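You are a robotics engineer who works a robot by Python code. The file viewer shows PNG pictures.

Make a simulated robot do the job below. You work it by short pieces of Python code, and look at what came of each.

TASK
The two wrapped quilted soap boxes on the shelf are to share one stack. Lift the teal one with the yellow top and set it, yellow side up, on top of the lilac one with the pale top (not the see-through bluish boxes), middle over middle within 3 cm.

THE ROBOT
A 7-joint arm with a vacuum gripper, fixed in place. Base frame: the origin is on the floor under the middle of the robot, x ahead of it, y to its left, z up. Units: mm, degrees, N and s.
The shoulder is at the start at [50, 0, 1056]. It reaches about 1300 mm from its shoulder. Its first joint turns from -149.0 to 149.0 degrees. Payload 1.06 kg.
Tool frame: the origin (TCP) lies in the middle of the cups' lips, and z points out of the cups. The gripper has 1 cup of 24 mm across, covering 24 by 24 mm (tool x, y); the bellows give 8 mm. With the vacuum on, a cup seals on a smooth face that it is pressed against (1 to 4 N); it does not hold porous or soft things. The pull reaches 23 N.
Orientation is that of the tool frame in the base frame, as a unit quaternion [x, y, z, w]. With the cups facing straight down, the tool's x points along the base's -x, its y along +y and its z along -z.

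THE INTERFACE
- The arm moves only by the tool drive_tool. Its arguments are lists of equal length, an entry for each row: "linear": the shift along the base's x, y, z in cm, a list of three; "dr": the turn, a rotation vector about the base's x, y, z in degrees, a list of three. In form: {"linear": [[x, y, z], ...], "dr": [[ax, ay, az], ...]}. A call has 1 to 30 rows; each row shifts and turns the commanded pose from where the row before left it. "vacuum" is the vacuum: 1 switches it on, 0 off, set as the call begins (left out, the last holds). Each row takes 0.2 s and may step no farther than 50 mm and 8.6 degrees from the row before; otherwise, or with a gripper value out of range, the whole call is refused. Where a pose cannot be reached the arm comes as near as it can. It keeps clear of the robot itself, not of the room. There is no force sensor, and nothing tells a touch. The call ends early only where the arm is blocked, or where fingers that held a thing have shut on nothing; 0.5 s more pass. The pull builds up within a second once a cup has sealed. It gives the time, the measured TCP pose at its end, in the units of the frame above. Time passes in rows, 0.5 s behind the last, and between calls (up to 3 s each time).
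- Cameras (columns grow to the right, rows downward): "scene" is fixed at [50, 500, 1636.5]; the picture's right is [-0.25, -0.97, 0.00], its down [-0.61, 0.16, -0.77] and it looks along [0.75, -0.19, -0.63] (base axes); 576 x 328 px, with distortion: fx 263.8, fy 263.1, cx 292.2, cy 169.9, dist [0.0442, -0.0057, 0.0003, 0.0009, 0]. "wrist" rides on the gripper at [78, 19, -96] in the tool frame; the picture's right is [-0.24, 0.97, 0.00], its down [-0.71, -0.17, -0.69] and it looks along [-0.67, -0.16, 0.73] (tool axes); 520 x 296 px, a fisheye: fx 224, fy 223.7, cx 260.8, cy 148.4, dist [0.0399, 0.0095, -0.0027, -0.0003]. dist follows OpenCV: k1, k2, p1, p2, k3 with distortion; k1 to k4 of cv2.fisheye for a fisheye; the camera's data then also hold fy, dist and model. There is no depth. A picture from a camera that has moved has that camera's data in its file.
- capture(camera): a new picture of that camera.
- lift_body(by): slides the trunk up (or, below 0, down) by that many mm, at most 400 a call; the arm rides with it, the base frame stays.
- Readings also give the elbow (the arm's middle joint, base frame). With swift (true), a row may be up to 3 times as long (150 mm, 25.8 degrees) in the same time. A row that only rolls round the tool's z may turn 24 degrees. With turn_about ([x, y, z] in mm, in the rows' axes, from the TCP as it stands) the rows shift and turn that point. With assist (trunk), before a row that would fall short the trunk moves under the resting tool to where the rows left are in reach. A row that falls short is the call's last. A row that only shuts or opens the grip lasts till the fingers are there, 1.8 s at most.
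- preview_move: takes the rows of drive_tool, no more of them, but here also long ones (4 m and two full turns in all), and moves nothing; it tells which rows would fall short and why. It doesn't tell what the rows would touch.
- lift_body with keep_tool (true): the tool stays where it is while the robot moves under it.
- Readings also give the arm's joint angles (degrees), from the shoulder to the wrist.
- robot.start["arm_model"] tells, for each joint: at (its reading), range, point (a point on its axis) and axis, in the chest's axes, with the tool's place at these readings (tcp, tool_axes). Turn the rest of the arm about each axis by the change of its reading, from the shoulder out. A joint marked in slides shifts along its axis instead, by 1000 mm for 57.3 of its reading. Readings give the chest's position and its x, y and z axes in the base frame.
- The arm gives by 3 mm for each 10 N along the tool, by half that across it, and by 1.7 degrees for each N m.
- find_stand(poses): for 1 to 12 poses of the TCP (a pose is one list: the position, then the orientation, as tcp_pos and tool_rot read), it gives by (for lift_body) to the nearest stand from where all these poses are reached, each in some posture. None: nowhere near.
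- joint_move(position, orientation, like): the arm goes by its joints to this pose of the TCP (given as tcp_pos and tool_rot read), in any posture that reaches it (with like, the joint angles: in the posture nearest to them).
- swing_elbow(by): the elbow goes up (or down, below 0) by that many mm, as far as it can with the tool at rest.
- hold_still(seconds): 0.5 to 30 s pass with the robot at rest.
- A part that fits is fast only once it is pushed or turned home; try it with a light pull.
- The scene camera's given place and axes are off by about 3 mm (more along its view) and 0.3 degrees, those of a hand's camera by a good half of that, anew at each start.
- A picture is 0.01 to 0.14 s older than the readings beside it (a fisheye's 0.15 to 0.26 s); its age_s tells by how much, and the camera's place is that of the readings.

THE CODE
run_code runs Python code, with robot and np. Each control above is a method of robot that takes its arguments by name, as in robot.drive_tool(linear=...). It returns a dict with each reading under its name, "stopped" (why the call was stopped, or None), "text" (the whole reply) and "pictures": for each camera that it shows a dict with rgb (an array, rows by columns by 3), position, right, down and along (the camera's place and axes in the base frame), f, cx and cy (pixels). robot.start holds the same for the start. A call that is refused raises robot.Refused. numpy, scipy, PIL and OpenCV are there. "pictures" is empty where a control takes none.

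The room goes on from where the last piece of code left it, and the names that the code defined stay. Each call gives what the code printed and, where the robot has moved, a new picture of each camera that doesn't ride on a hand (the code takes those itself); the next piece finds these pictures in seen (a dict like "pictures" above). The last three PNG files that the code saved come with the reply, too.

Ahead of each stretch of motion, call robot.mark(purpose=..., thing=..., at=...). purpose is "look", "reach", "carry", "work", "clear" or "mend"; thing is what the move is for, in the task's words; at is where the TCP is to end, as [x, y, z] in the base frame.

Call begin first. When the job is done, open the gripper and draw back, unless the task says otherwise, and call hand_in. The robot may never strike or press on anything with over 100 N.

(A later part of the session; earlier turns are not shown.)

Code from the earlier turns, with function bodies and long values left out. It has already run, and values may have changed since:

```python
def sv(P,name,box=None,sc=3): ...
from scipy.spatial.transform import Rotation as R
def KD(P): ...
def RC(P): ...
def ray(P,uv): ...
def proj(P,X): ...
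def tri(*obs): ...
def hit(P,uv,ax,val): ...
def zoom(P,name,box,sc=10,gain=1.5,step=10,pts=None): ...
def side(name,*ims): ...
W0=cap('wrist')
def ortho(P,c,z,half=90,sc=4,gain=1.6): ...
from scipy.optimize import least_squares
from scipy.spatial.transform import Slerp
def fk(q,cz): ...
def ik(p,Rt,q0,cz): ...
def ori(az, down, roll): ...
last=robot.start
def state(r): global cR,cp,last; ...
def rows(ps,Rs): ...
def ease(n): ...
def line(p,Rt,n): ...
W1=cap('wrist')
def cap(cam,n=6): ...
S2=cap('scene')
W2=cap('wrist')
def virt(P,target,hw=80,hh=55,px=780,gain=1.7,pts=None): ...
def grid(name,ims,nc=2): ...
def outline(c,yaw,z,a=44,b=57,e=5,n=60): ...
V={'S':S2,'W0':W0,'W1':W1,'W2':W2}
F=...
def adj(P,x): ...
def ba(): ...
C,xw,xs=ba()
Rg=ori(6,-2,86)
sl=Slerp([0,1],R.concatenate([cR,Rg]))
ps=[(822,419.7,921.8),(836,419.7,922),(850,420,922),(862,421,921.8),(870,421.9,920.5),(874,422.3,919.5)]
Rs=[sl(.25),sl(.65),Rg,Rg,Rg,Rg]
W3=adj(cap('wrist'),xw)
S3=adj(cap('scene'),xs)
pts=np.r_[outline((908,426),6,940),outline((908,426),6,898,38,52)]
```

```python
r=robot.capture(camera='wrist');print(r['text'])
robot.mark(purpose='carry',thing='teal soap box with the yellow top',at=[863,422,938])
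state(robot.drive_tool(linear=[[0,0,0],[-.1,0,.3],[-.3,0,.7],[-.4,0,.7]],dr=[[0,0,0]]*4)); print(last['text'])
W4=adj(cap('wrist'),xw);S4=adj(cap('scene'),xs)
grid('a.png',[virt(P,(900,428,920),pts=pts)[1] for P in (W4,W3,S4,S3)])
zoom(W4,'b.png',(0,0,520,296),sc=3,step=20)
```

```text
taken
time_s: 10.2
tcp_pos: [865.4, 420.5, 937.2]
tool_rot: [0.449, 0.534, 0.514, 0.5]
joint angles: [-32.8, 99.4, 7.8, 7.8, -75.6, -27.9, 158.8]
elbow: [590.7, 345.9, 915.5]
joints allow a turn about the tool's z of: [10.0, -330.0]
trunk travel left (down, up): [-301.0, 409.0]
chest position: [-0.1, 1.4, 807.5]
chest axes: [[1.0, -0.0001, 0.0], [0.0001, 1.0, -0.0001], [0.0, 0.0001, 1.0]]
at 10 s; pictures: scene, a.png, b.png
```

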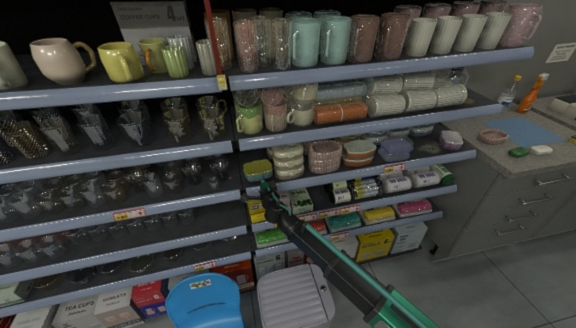

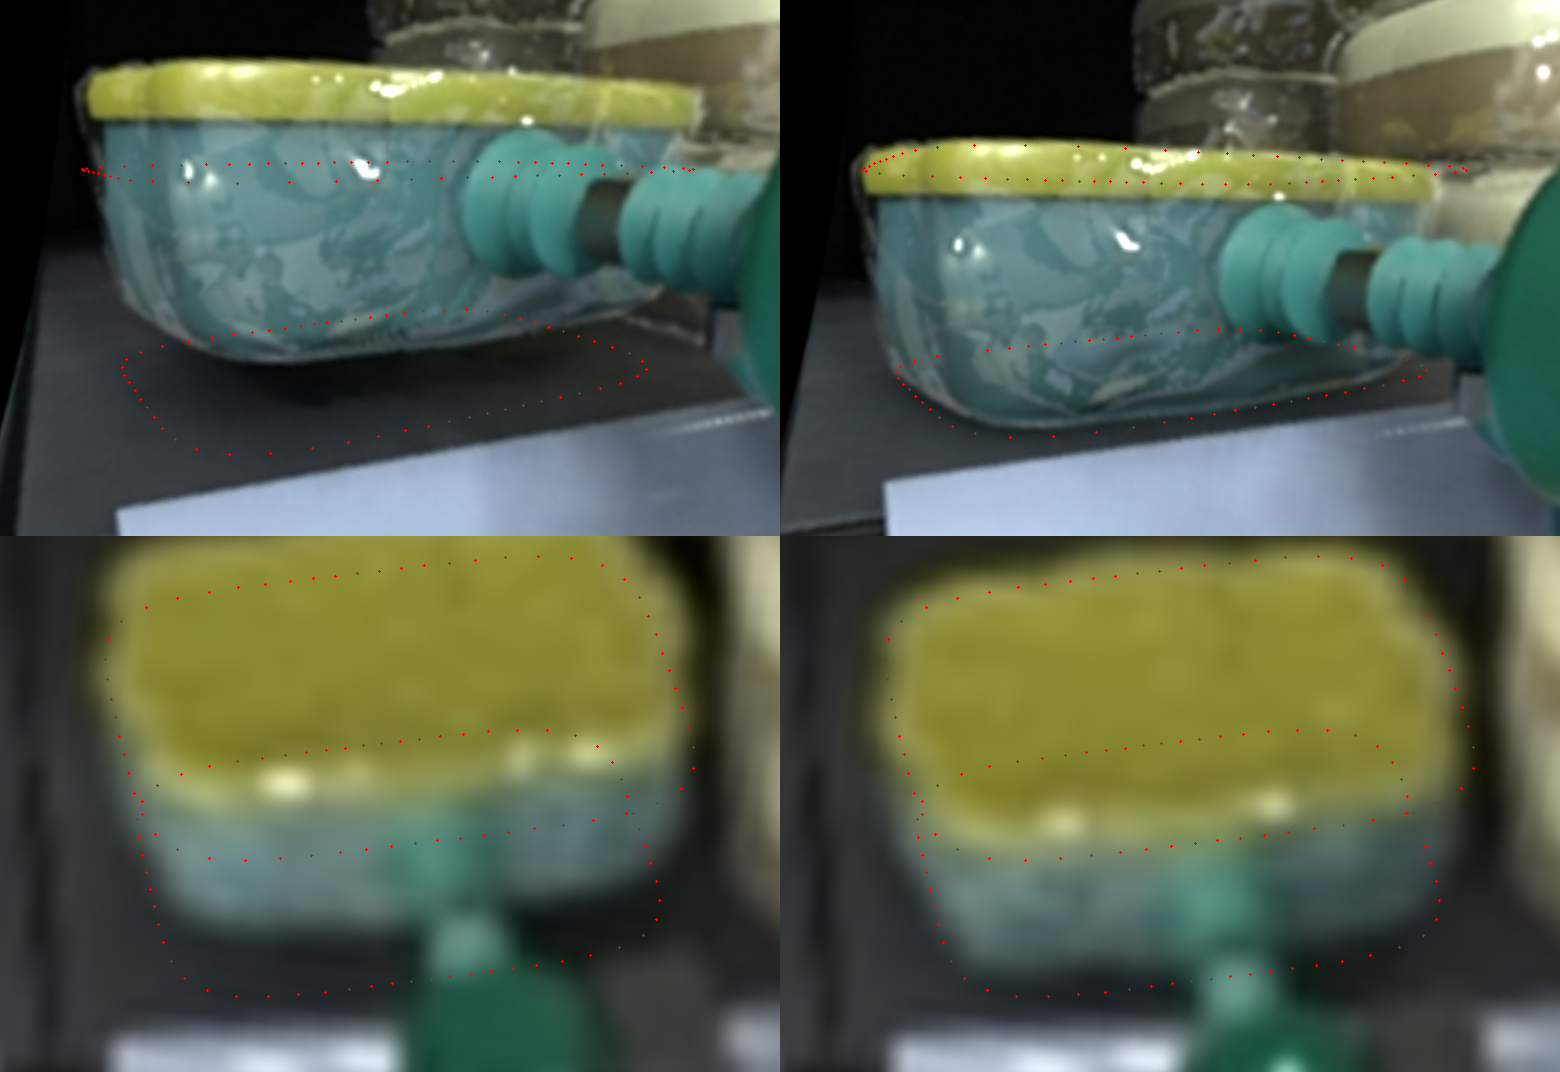

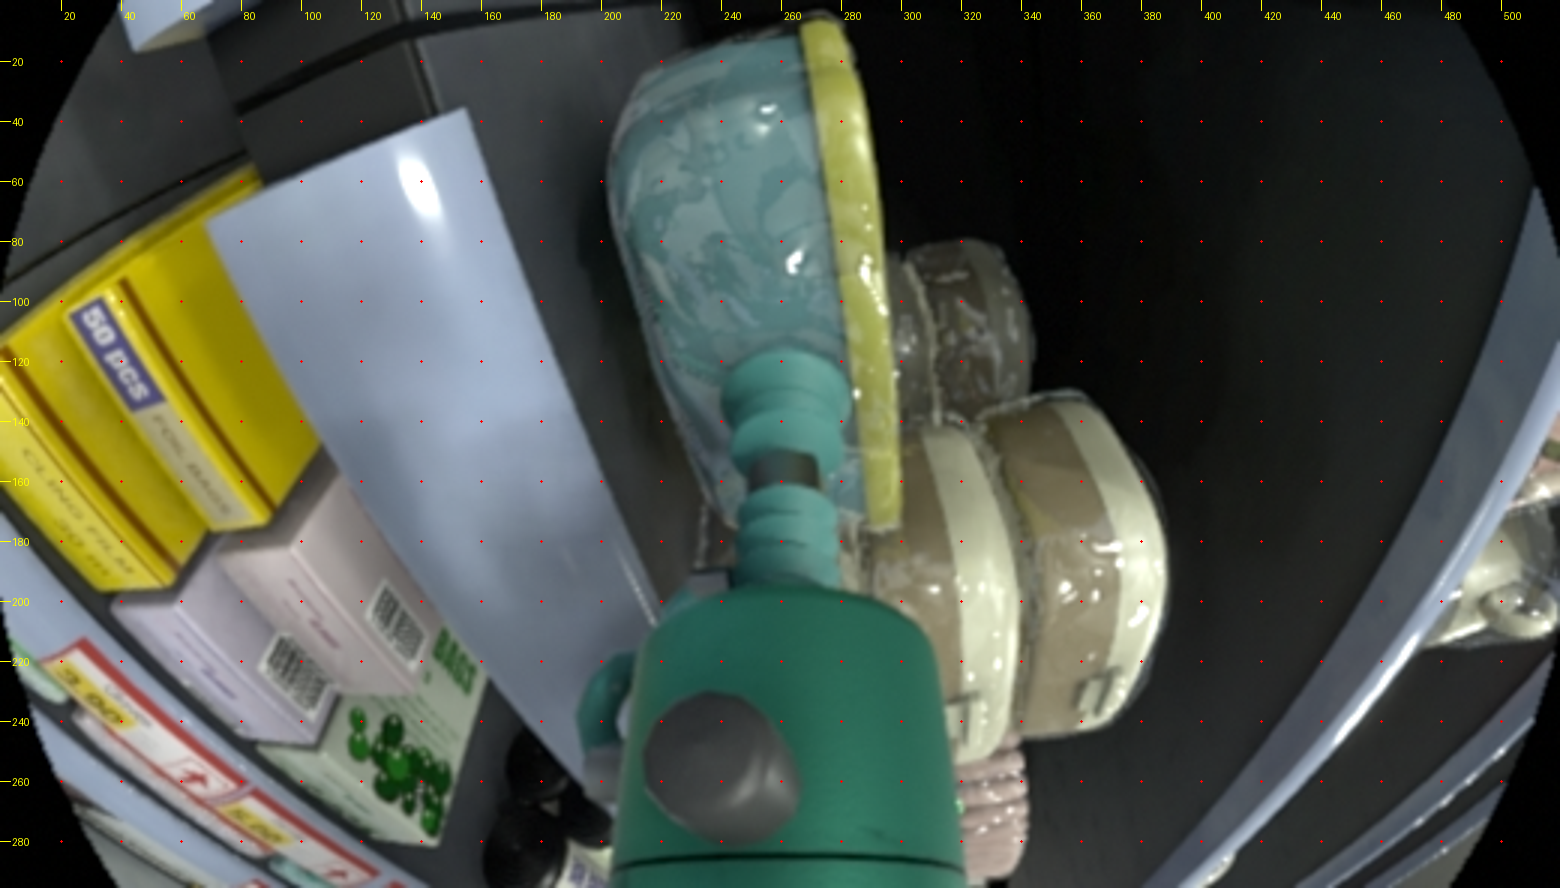

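```python
side('a.png',ortho(C['S'],(920,-510),940),ortho(C['W0'],(920,-510),940))
pl=np.r_[outline((919,-508),63,940,43,56),outline((919,-508),63,898,38,52)]
grid('b.png',[virt(P,(919,-508,920),pts=pl)[1] for P in (C['S'],C['W0'],C['W1'])]+[virt(S4,(908,428,936),pts=outline((909,427),6,956))[1]])
side('c.png',ortho(S3,(910,427),940),ortho(C['S'],(910,427),940))
for uv in [(283,179.3),(322,173),(352,166),(393,161)]: print(hit(C['S'],uv,2,899))
```

```text
[867.  328.1 899. ]
[864.7 155.3 899. ]
[877.1   9.8 899. ]
[ 864.1 -184.6  899. ]
at 10 s; pictures: a.png, b.png, c.png
```

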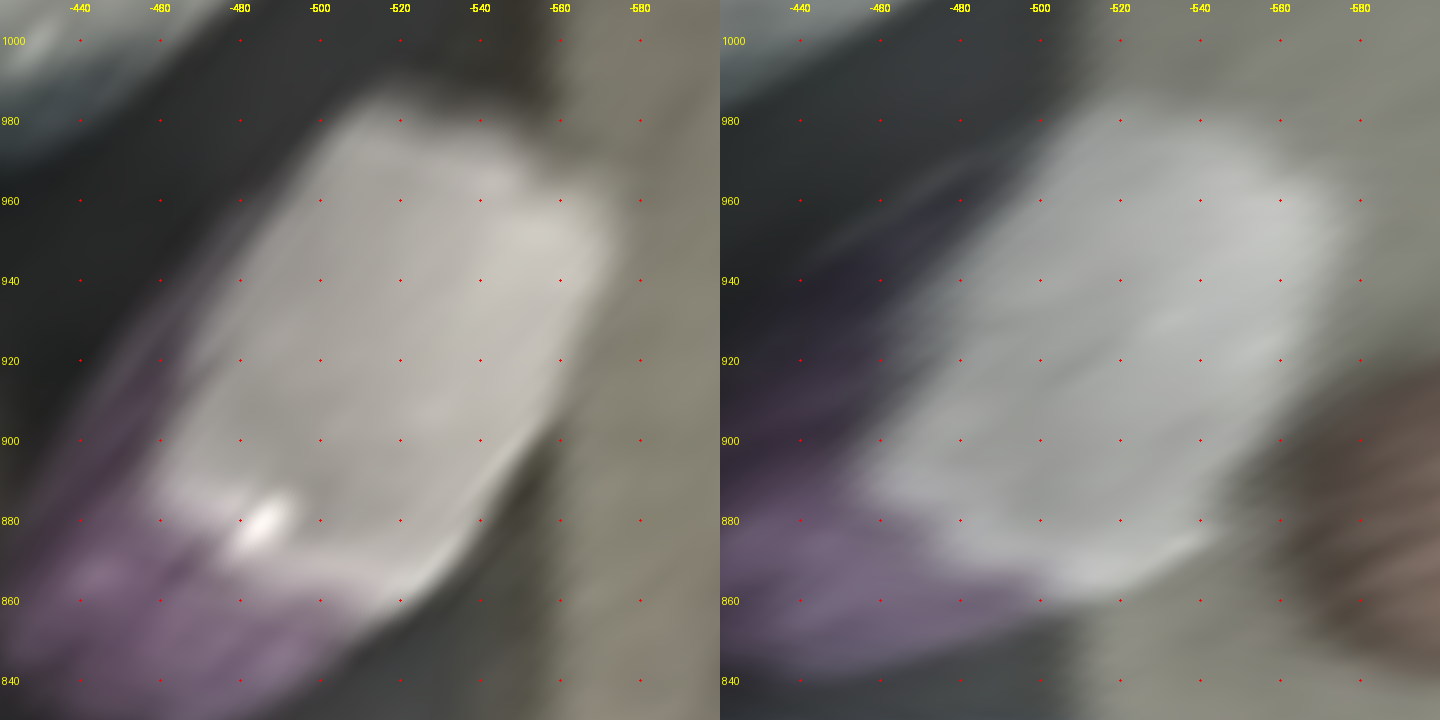

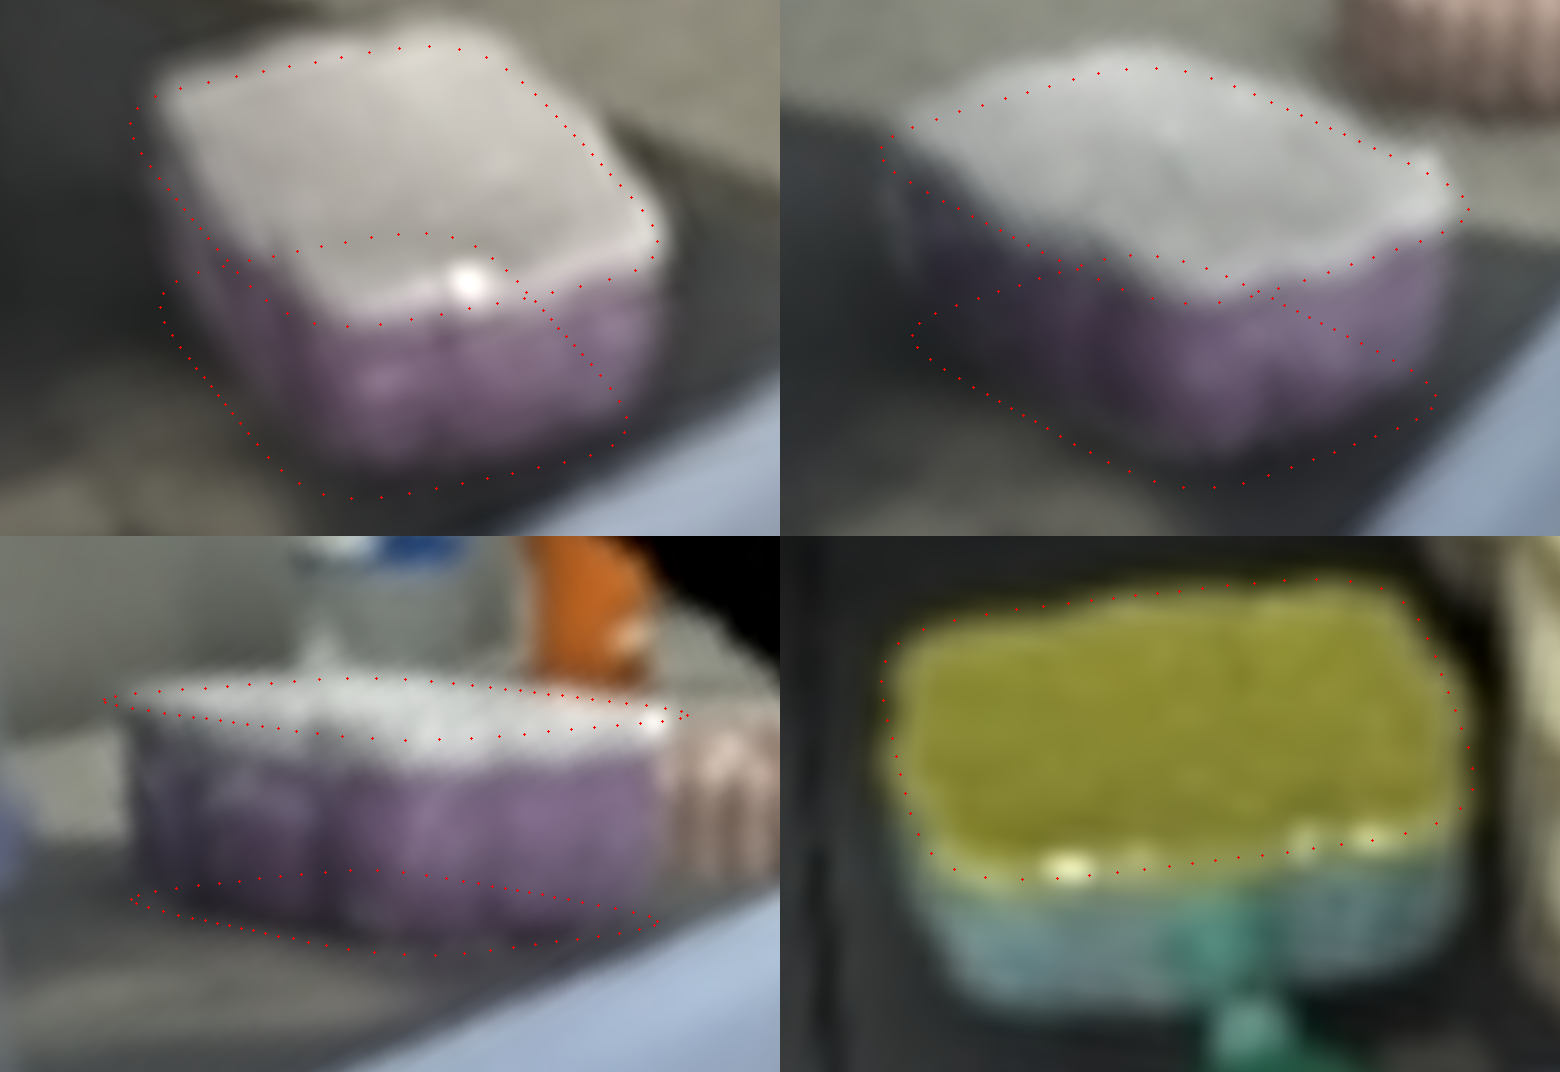

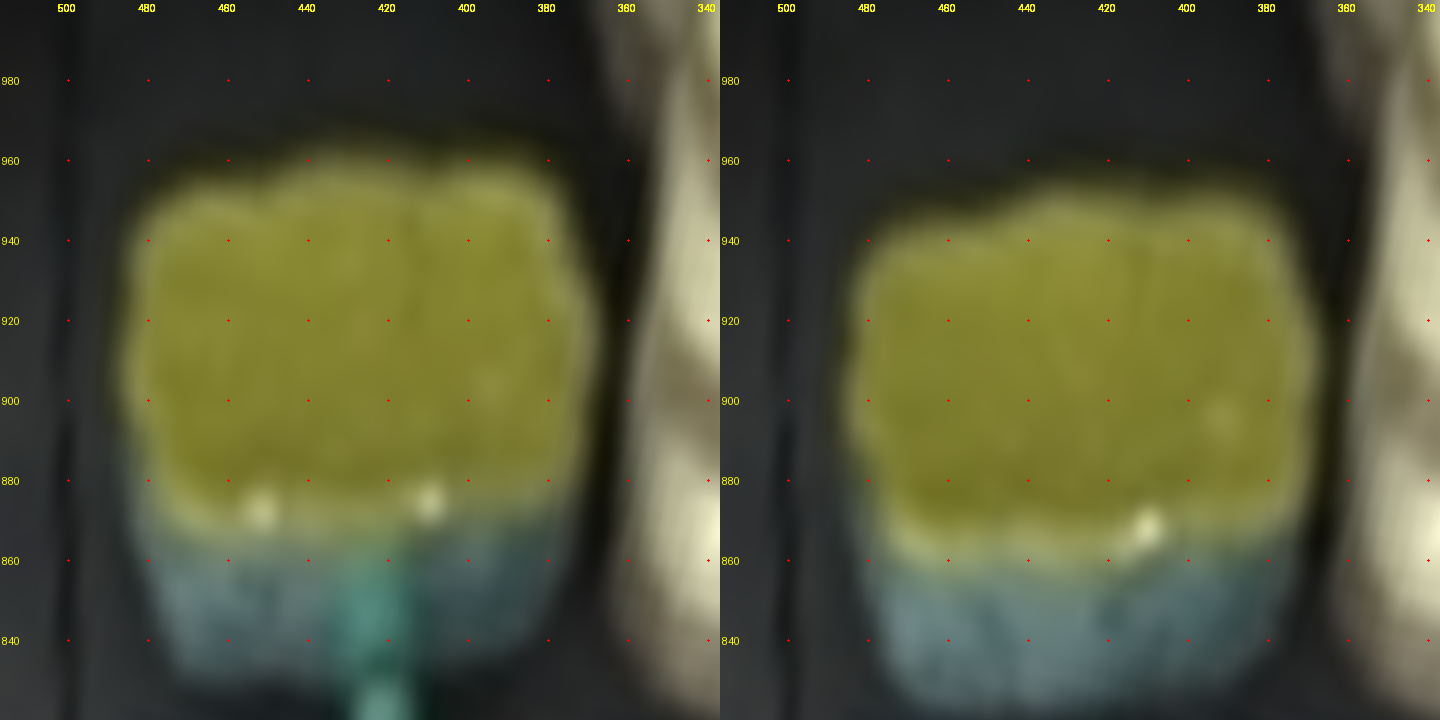

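```python
from scipy.interpolate import BSpline
Rgrip=R.from_quat([0.446,0.533,0.514,0.502])
off=cR.inv().apply(np.array([909,426,937.2])-cp); print(off)
Rp=R.from_euler('z',-32,degrees=True)*Rgrip
goal=np.array([923,-514,985])-Rp.apply(off); print(goal)
ctrl=np.array([cp,(815,422,950),(745,424,960),(738,350,970),(738,100,985),(738,-200,990),(738,-390,990),(810,-458,990),goal])
n=len(ctrl);k=3;sp=BSpline(np.r_[[0]*k,np.linspace(0,1,n-k+1),[1]*k],ctrl,k)
P_=sp(np.linspace(0,1,1000));s_=np.r_[0,np.cumsum(np.linalg.norm(np.diff(P_,axis=0),axis=1))]
N=30;v=np.minimum(1,np.minimum(np.arange(N)+.9,N-np.arange(N)-.3)/3.6);t=np.cumsum(v)/v.sum()
ps=np.array([np.interp(t*s_[-1],s_,P_[:,i]) for i in range(3)]).T
u=np.clip((330-ps[:,1])/(330+440),0,1);u=u*u*(3-2*u)
Rs=[R.from_euler('z',-32*a,degrees=True)*Rgrip for a in u]
for p,r_,a in zip(ps,Rs,u):
    o=outline(p+r_.apply(off),6-32*a,0);print(p.round(),round(o[:,0].max()),round(o[:,1].min()),round(o[:,1].max()))
mv=rows(ps,Rs);print(np.linalg.norm(mv['linear'],axis=1).max());print(robot.preview_move(**mv)['text'])
```

```text
[ 1.20133753 -1.12026269 43.91482437]
[ 883.10634911 -495.57056953  984.74957816]
[856. 421. 940.] 946 368 485
[835. 421. 944.] 925 368 485
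[803. 421. 951.] 894 368 485
[765. 413. 958.] 855 360 477
[744. 382. 965.] 834 329 446
[740. 342. 969.] 830 289 406
[739. 302. 972.] 829 249 366
[738. 262. 975.] 828 209 325
[738. 222. 977.] 828 168 284
[738. 182. 979.] 827 127 243
[738. 142. 981.] 826 87 201
[738. 102. 983.] 826 45 159
[738.  62. 984.] 827 3 118
[738.  22. 986.] 828 -40 77
[738. -18. 987.] 829 -83 36
[738. -59. 987.] 830 -125 -6
[738. -99. 988.] 831 -168 -47
[ 738. -139.  989.] 832 -210 -88
[ 738. -179.  989.] 833 -253 -130
[ 738. -219.  990.] 833 -295 -171
[ 739. -259.  990.] 834 -337 -212
[ 741. -299.  990.] 837 -378 -253
[ 746. -339.  990.] 842 -419 -294
[ 757. -378.  990.] 853 -458 -333
[ 776. -413.  990.] 872 -494 -368
[ 802. -443.  989.] 899 -524 -398
[ 834. -467.  988.] 930 -549 -423
[ 860. -483.  986.] 956 -564 -438
[ 876. -492.  985.] 973 -573 -447
[ 883. -496.  985.] 980 -577 -451
4.011590164760104
every row is in reach
at 10 s; pictures: scene
```

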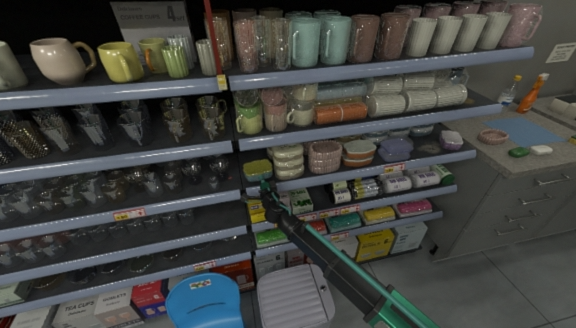

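```python
robot.mark(purpose='carry',thing='teal soap box onto the lilac soap box',at=[float(goal[0]),float(goal[1]),965])
state(robot.drive_tool(**mv)); print(last['text'])
W5=adj(cap('wrist'),xw);S5=adj(cap('scene'),xs)
ct=cp+cR.apply(off);print(ct,np.degrees((cR*Rp.inv()).as_rotvec()))
pl=np.r_[outline((923,-514),64,940,43,56),outline((923,-514),64,898,38,52)]
pt=outline(ct,-26,ct[2]+19)
grid('a.png',[virt(W5,(915,-510,945),hw=95,hh=80,pts=pl)[1],virt(S5,(923,-514,950),hw=95,hh=80,pts=np.r_[pl,pt])[1]])
zoom(W5,'b.png',(0,0,520,296),sc=3,step=20)
```

```text
time_s: 16.8
tcp_pos: [882.2, -494.3, 982.7]
tool_rot: [0.574, 0.391, 0.357, 0.625]
joint angles: [31.9, 102.2, 9.0, 9.0, 30.1, -11.8, 56.1]
elbow: [626.4, -358.9, 954.4]
joints allow a turn about the tool's z of: [120.0, -230.0]
trunk travel left (down, up): [-301.0, 409.0]
chest position: [-0.1, 1.3, 807.6]
chest axes: [[1.0, 0.0, 0.0], [0.0, 1.0, 0.0], [0.0, 0.0, 1.0]]
[ 922.16940012 -512.56279267  983.05701286] [-0.17518128 -0.07245668  0.2377674 ]
at 17 s; pictures: scene, a.png, b.png
```

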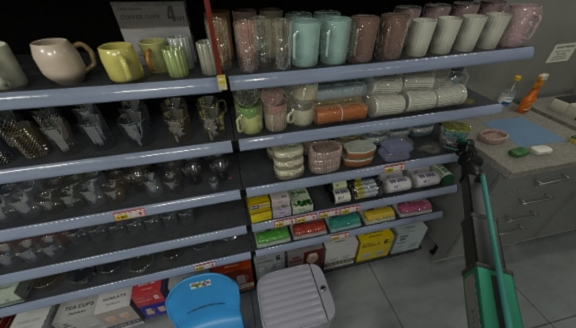

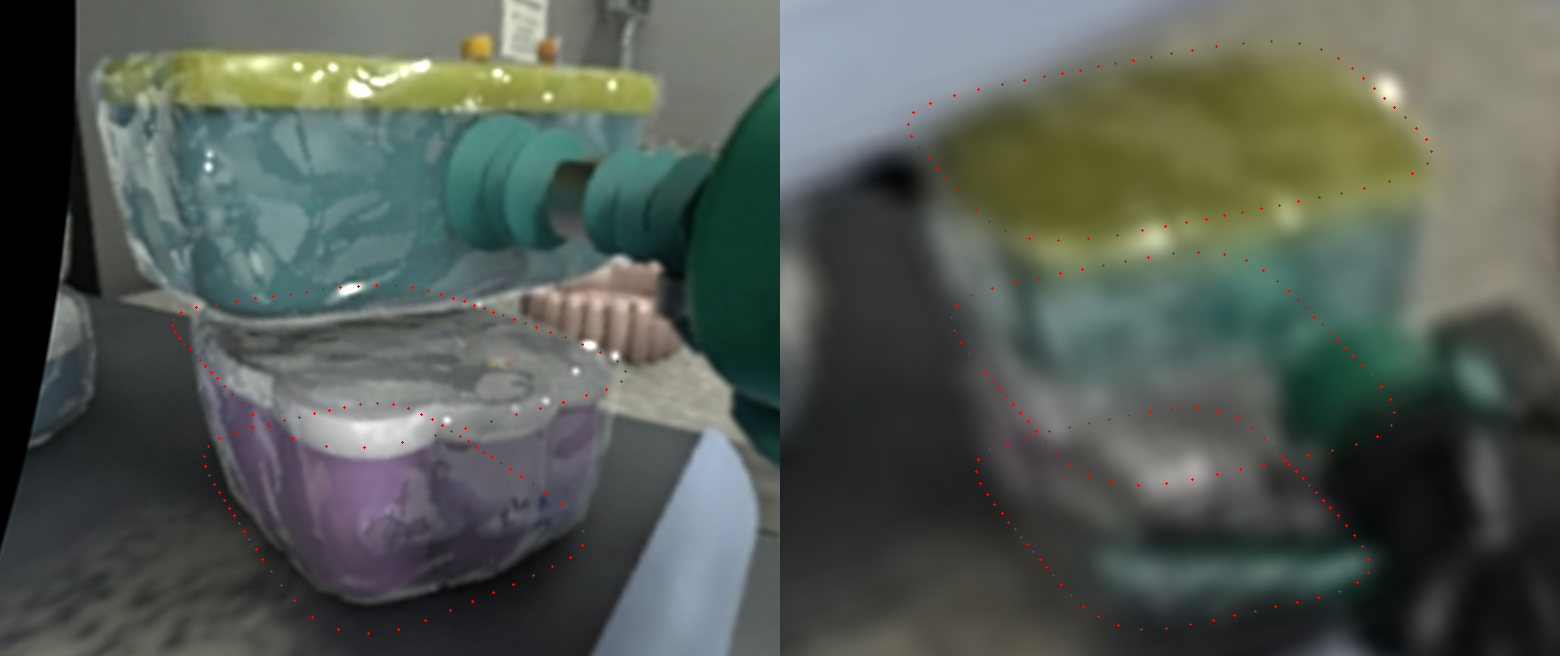

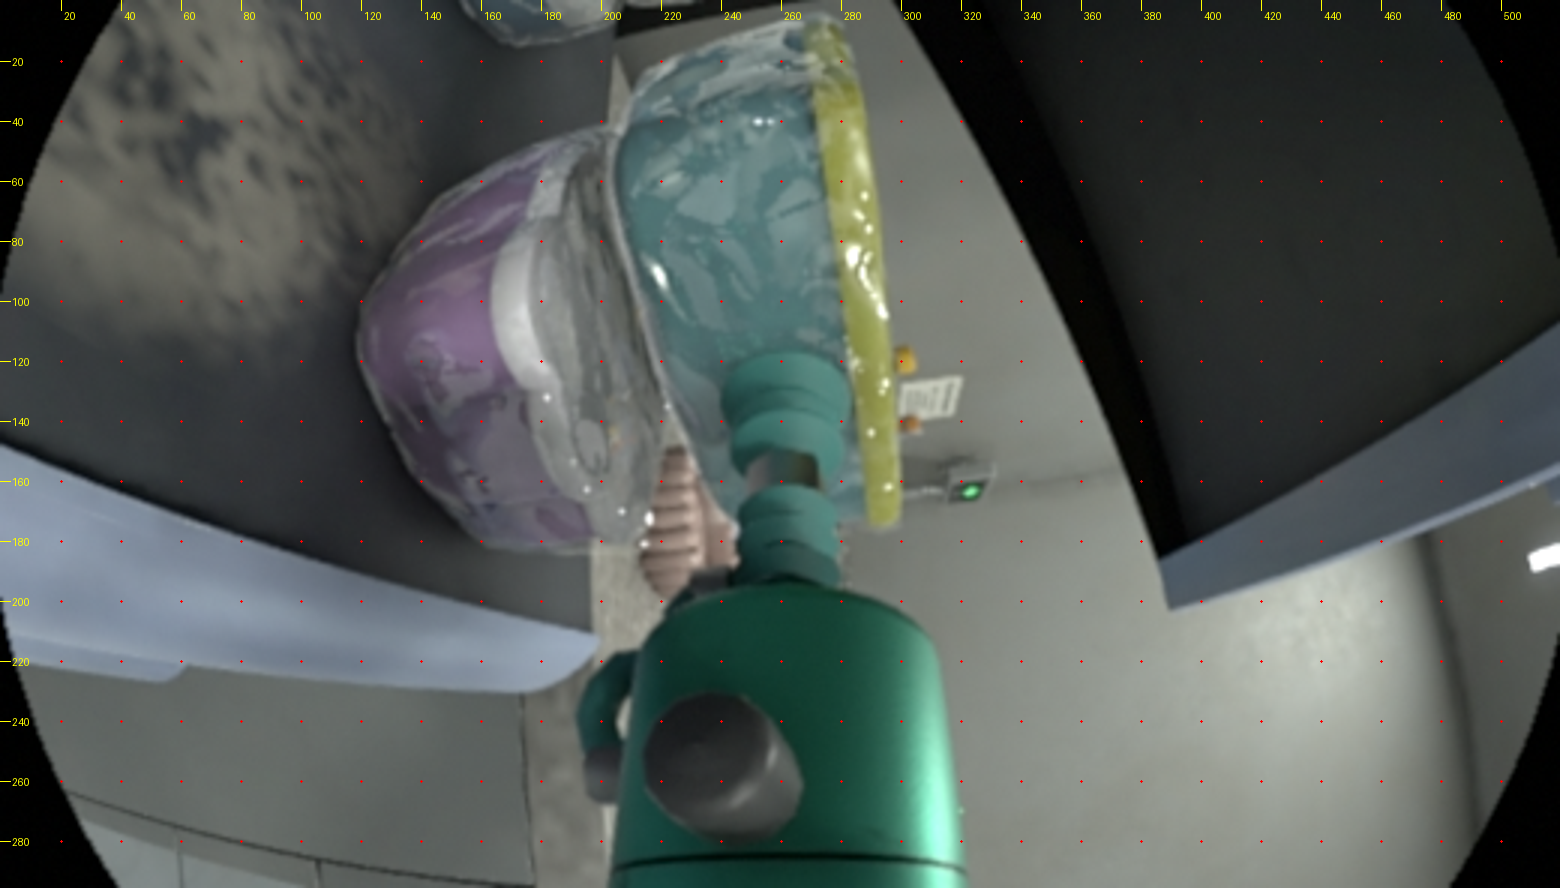

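```python
V['W5']=cap('wrist');F['RT']['W5']=(199.5,211)
import io,contextlib
with contextlib.redirect_stdout(io.StringIO()) as o: C,xw,xs=ba()
print('\n'.join(l for l in o.getvalue().splitlines() if l.startswith(('RT',' [','[['))))
W5=C['W5']
pl=np.r_[outline((924,-515),64,937,40,53),outline((924,-515),64,898,33,46)]
grid('a.png',[virt(P,(923,-514,920),pts=pl)[1] for P in (C['S'],C['W0'],C['W1'],W5)])
grid('b.png',[ortho(P,(924,-515),938,half=80,sc=3.2) for P in (C['S'],C['W0'],W5)],3)
```

```text
[[-1.39  1.92 -1.61 -0.15 -0.03  0.03]
 [ 2.29 -1.11  1.46 -0.2  -0.03  0.08]
 [ 0.01 -0.25 -0.08 -0.08 -0.07  0.09]
 [-0.18  0.57  0.68  0.    0.    0.11]
 [-0.12 -0.06 -0.73  0.01  0.04 -0.2 ]
 [ 0.07  0.07 -0.   -0.01  0.01 -0.01]]
RT [ 854.5 -609.7  897. ] [('S', [0.0, 0.1]), ('W0', [-0.2, -0.1]), ('W1', [0.3, 0.1]), ('W5', [0.0, 0.0])]
at 17 s; pictures: a.png, b.png
```

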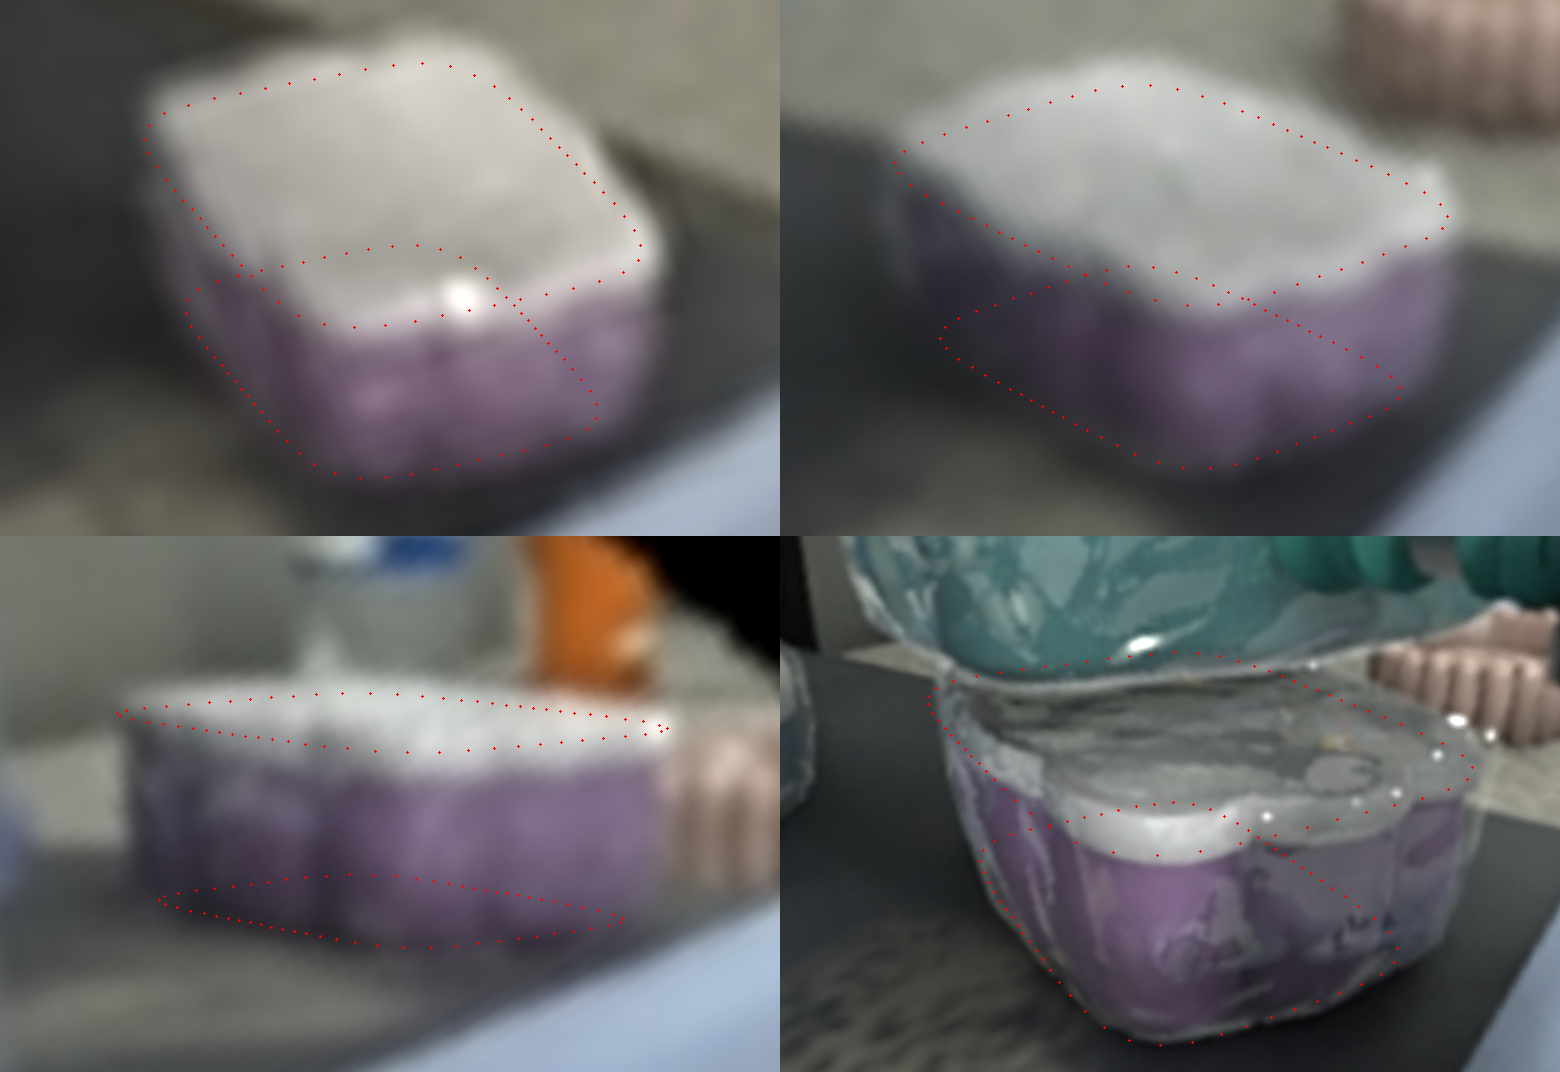

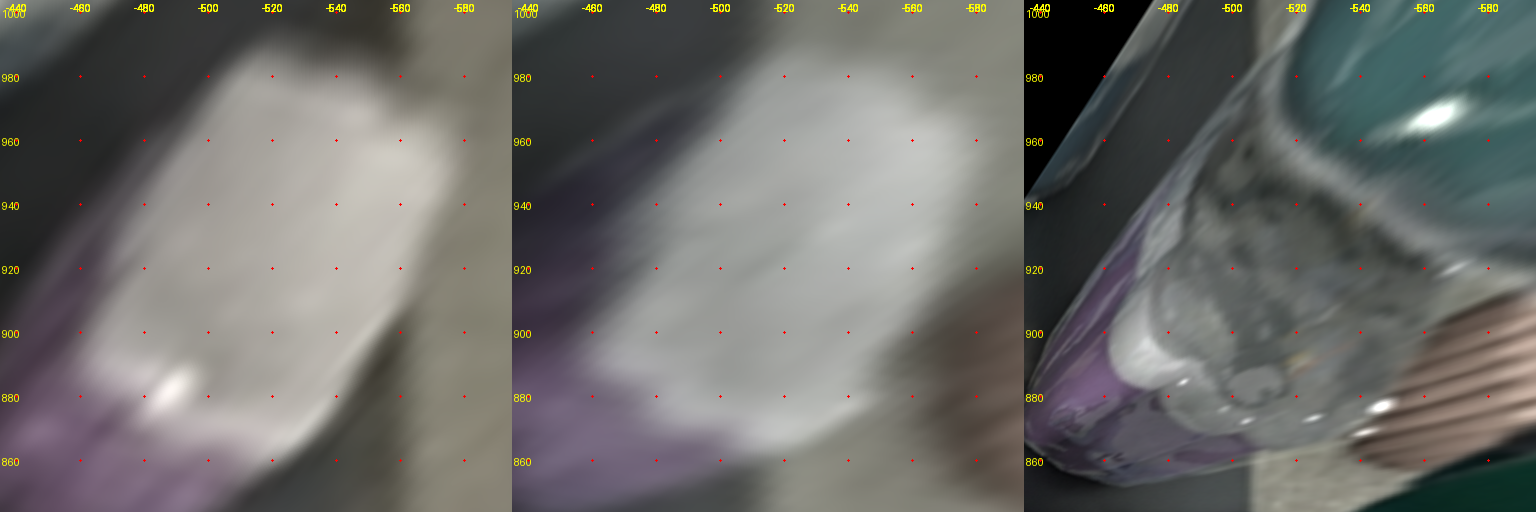

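```python
robot.mark(purpose='carry',thing='teal soap box onto the lilac soap box',at=[884,-498.5,963.5])
state(robot.drive_tool(linear=[[.08,-.18,-.4],[.08,-.18,-.6],[.02,-.06,-.45],[0,0,-.28],[0,0,-.17]],dr=[[0,0,0]]*5)); print(last['text'])
W6=adj(cap('wrist'),xw);S6=adj(cap('scene'),xs)
ct=cp+cR.apply(off);print(ct,np.degrees((cR*Rp.inv()).as_rotvec()))
pl=outline((924,-517),64,939,41,54)
grid('a.png',[virt(W6,(915,-510,945),hw=95,hh=80)[1],virt(S6,(923,-514,950),hw=95,hh=80,pts=np.r_[pl,outline(ct,-26,ct[2]+19)])[1]])
side('b.png',zoom(W6,None,(130,0,320,200),sc=4,step=20),zoom(W5,None,(130,0,320,200),sc=4,step=20))
```

```text
time_s: 18.0
tcp_pos: [883.6, -499.7, 966.8]
tool_rot: [0.573, 0.389, 0.357, 0.627]
joint angles: [32.1, 100.9, 9.0, 9.0, 35.1, -10.5, 51.3]
elbow: [626.5, -361.2, 939.5]
joints allow a turn about the tool's z of: [120.0, -220.0]
trunk travel left (down, up): [-301.0, 409.0]
chest position: [-0.4, 1.5, 807.7]
chest axes: [[1.0, 0.0, 0.0005], [0.0, 1.0, -0.0003], [-0.0005, 0.0003, 1.0]]
[ 923.51326365 -518.07926294  967.38658187] [-0.29716754 -0.34561598  0.0689165 ]
at 18 s; pictures: scene, a.png, b.png
```

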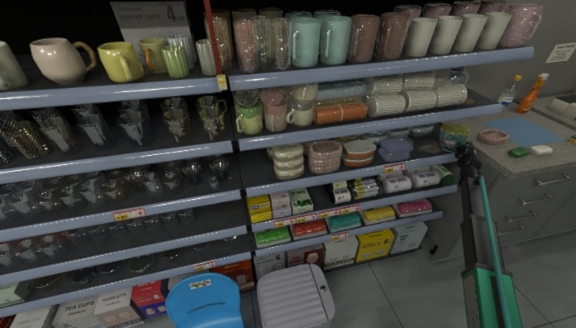

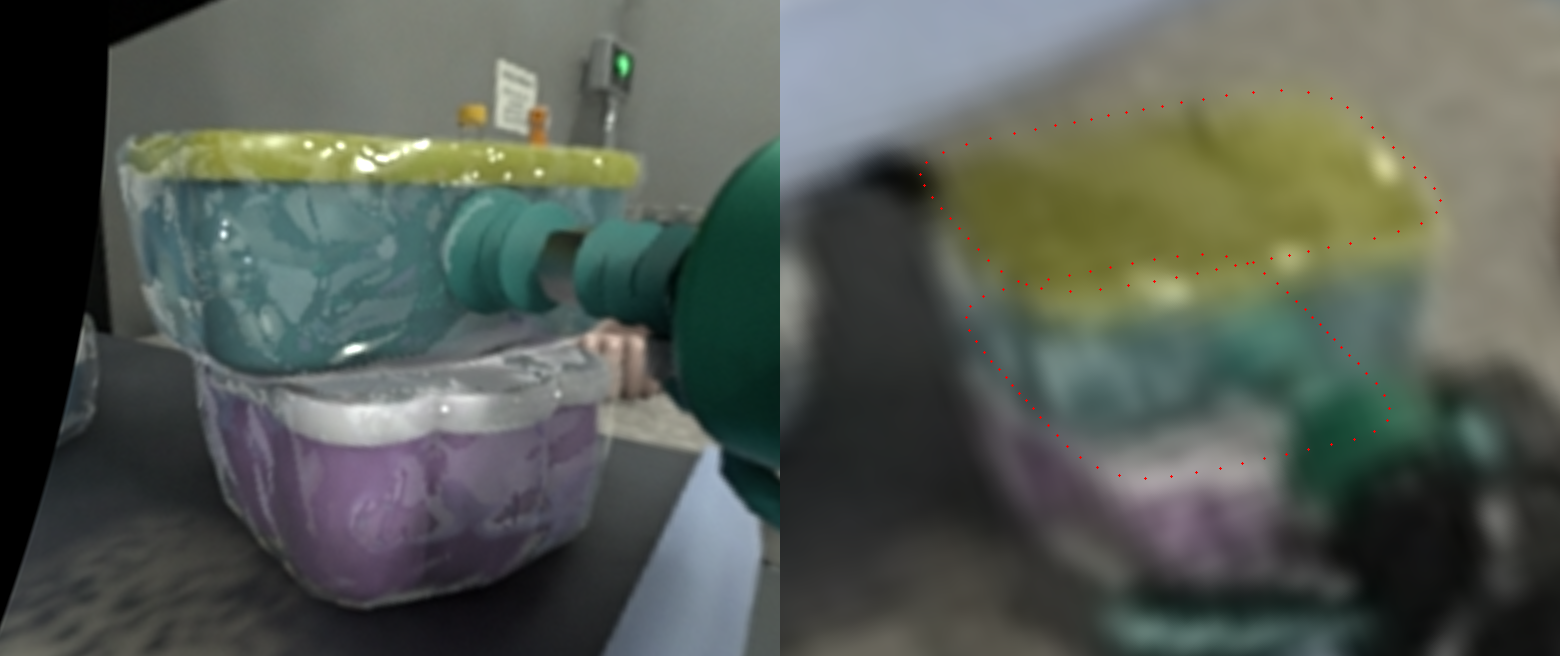

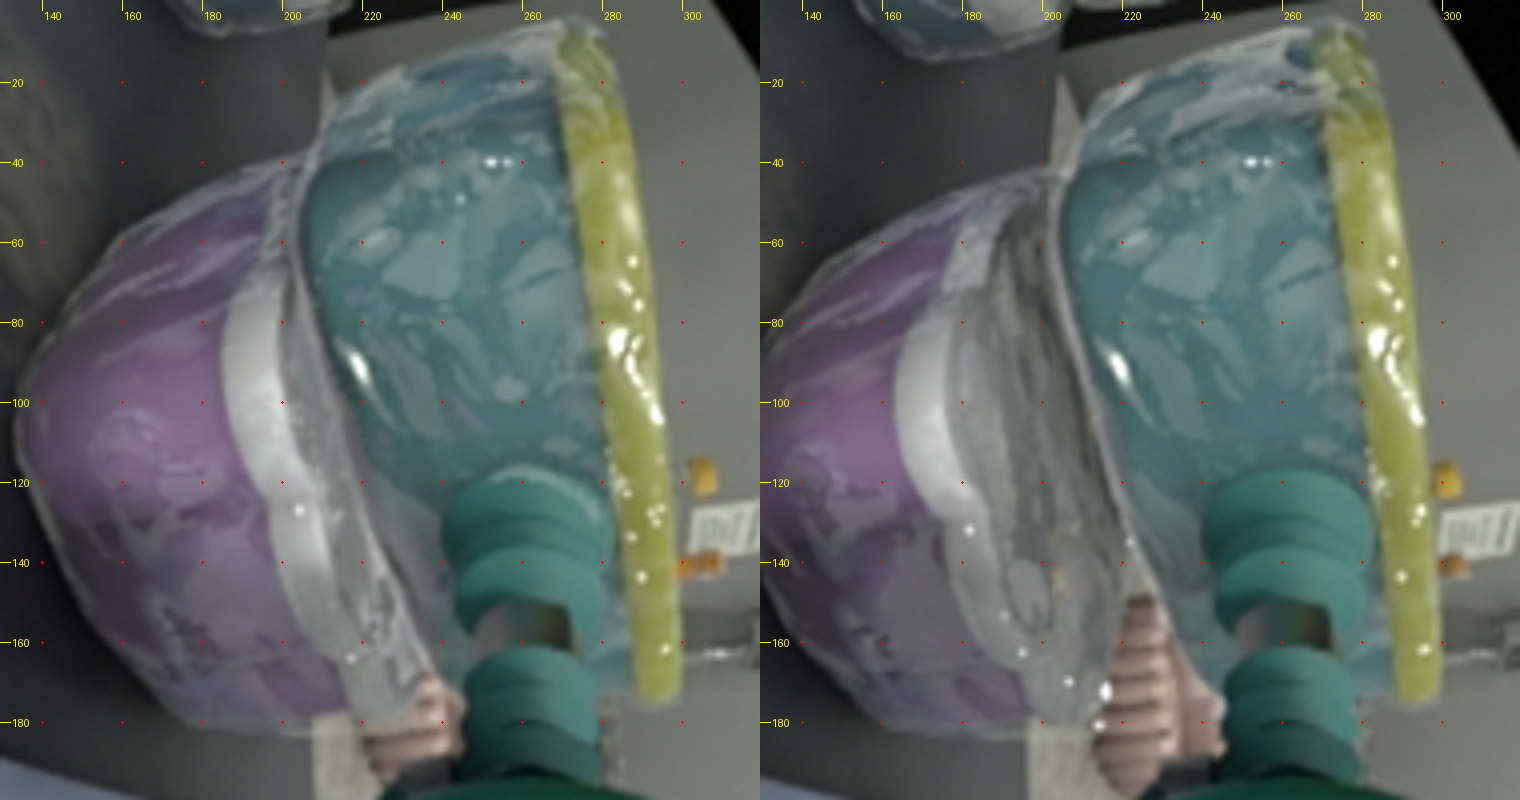

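```python
def tcp_from(P):
    M0=RC(W0);Rt=R.from_quat(robot.start['tool_rot']).as_matrix()
    M=RC(P)@M0.T@Rt; return P['position']-M@np.array([78,19,-96.])
Wn=cap('wrist');print(tcp_from(W0),tcp_from(W2),tcp_from(adj(W3,-xw)),tcp_from(adj(W4,-xw)),tcp_from(V['W5']),tcp_from(Wn))
print(tri((W5,(181.7,132)),(W6,(204.4,127))),tri((W5,(195,162.5)),(W6,(217.5,164))))
side('a.png',virt(W6,(900,-495,942),hw=70,hh=40,px=1500)[1])
```

```text
[ 673.90318649  194.79342851 1171.10767718] [814.83051828 420.88246912 921.05261376] [871.92335302 421.98143172 921.77231085] [865.56990444 420.39653457 936.68621298] [ 882.28796971 -495.14196415  982.9153247 ] [ 884.34087219 -498.81106443  966.58606575]
(array([ 888.8, -491.5,  934.4]), [array([-0.2, -0.7]), array([0.2, 0.8])]) (array([ 873.2, -508.9,  936. ]), [array([-0. ,  1.4]), array([ 0. , -1.5])])
at 18 s; pictures: a.png
```

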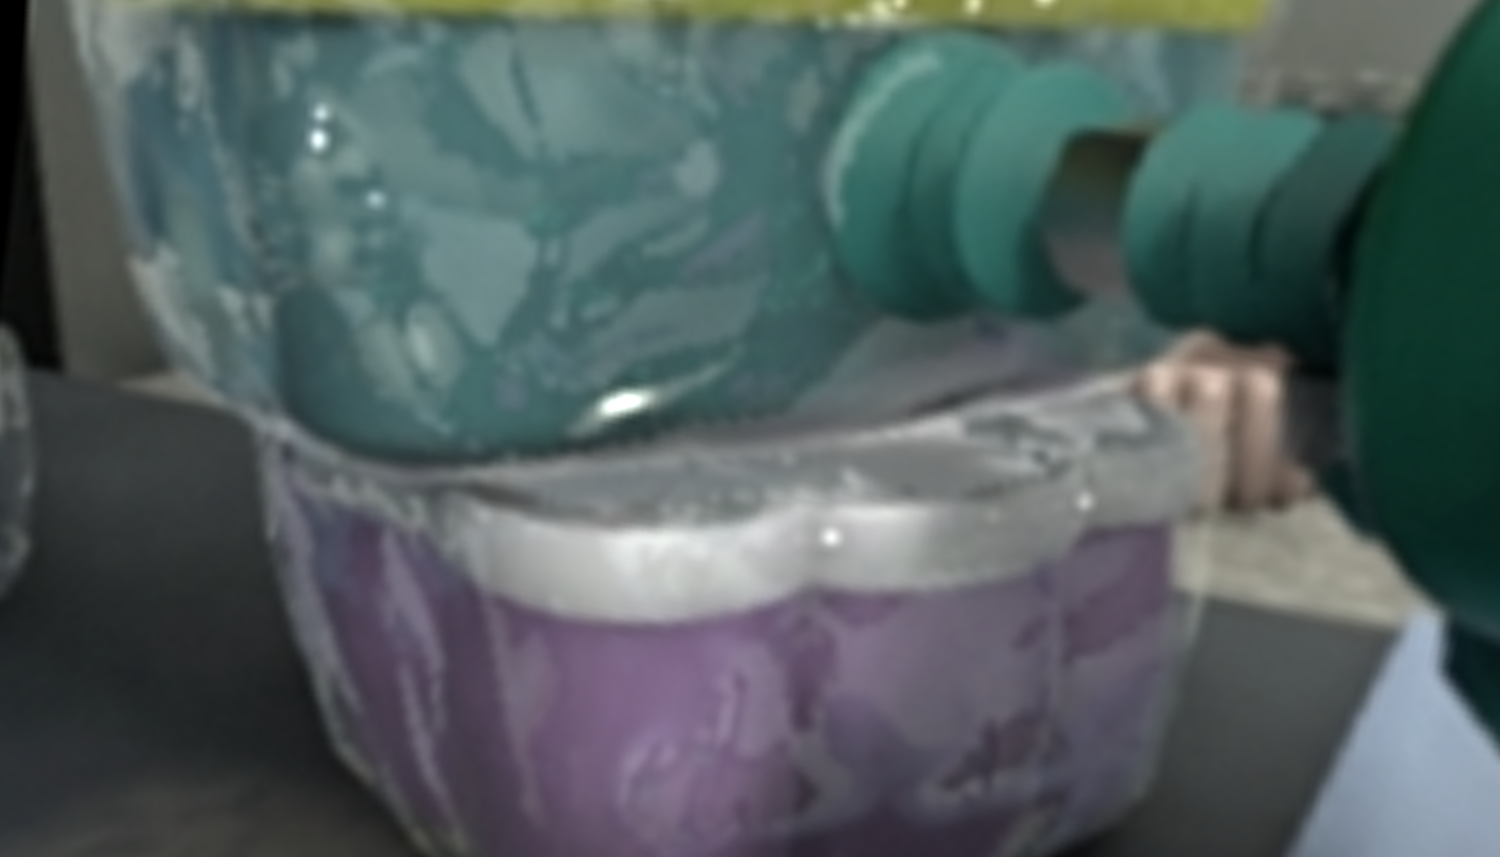

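```python
state(robot.drive_tool(linear=[[0,0,-.17],[0,0,-.11]],dr=[[0,0,0]]*2)); print(last['text'])
W7=adj(cap('wrist'),xw)
d=np.array([np.cos(np.radians(-26)),np.sin(np.radians(-26)),0])
st=[0,0,0,0,.3,1,2.2,3.2,3.2,2.2,.9]
robot.mark(purpose='clear',thing='teal soap box',at=(cp-d*10*sum(st)).round().tolist())
state(robot.drive_tool(linear=[(-d*a).tolist() for a in st],dr=[[0,0,0]]*len(st),vacuum=0)); print(last['text'])
W8=adj(cap('wrist'),xw);S8=adj(cap('scene'),xs)
pp=np.r_[outline((924,-517),64,937,41,54),outline((924,-517),-26,981,43,56)]
grid('a.png',[virt(W8,(924,-517,945),hw=95,hh=70,pts=pp)[1],virt(S8,(924,-517,945),hw=95,hh=70,pts=pp)[1],virt(W7,(924,-517,945),hw=95,hh=70,pts=pp)[1]])
zoom(W8,'b.png',(0,0,520,296),sc=3,step=20)
grid('c.png',[zoom(S8,None,(220,100,560,200),sc=4.5,step=20),zoom(S2,None,(220,100,560,200),sc=4.5,step=20)],1)
```

```text
time_s: 18.7
tcp_pos: [882.5, -498.6, 965.3]
tool_rot: [0.573, 0.388, 0.359, 0.626]
joint angles: [32.1, 100.8, 9.0, 9.0, 35.6, -10.4, 50.8]
elbow: [626.4, -363.2, 937.8]
joints allow a turn about the tool's z of: [120.0, -220.0]
trunk travel left (down, up): [-301.0, 409.0]
chest position: [-0.6, -0.3, 807.9]
chest axes: [[1.0, 0.0, 0.0008], [0.0, 1.0, -0.0005], [-0.0008, 0.0005, 1.0]]
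time_s: 21.7
tcp_pos: [769.8, -441.4, 962.1]
tool_rot: [0.575, 0.391, 0.357, 0.623]
joint angles: [33.2, 102.7, 5.4, 5.4, 33.4, -12.9, 53.1]
elbow: [515.1, -303.2, 931.2]
joints allow a turn about the tool's z of: [120.0, -220.0]
trunk travel left (down, up): [-301.0, 409.0]
chest position: [0.4, 0.2, 807.7]
chest axes: [[1.0, 0.0, 0.0001], [0.0, 1.0, 0.0], [-0.0001, 0.0, 1.0]]
at 22 s; pictures: scene, a.png, b.png, c.png
```

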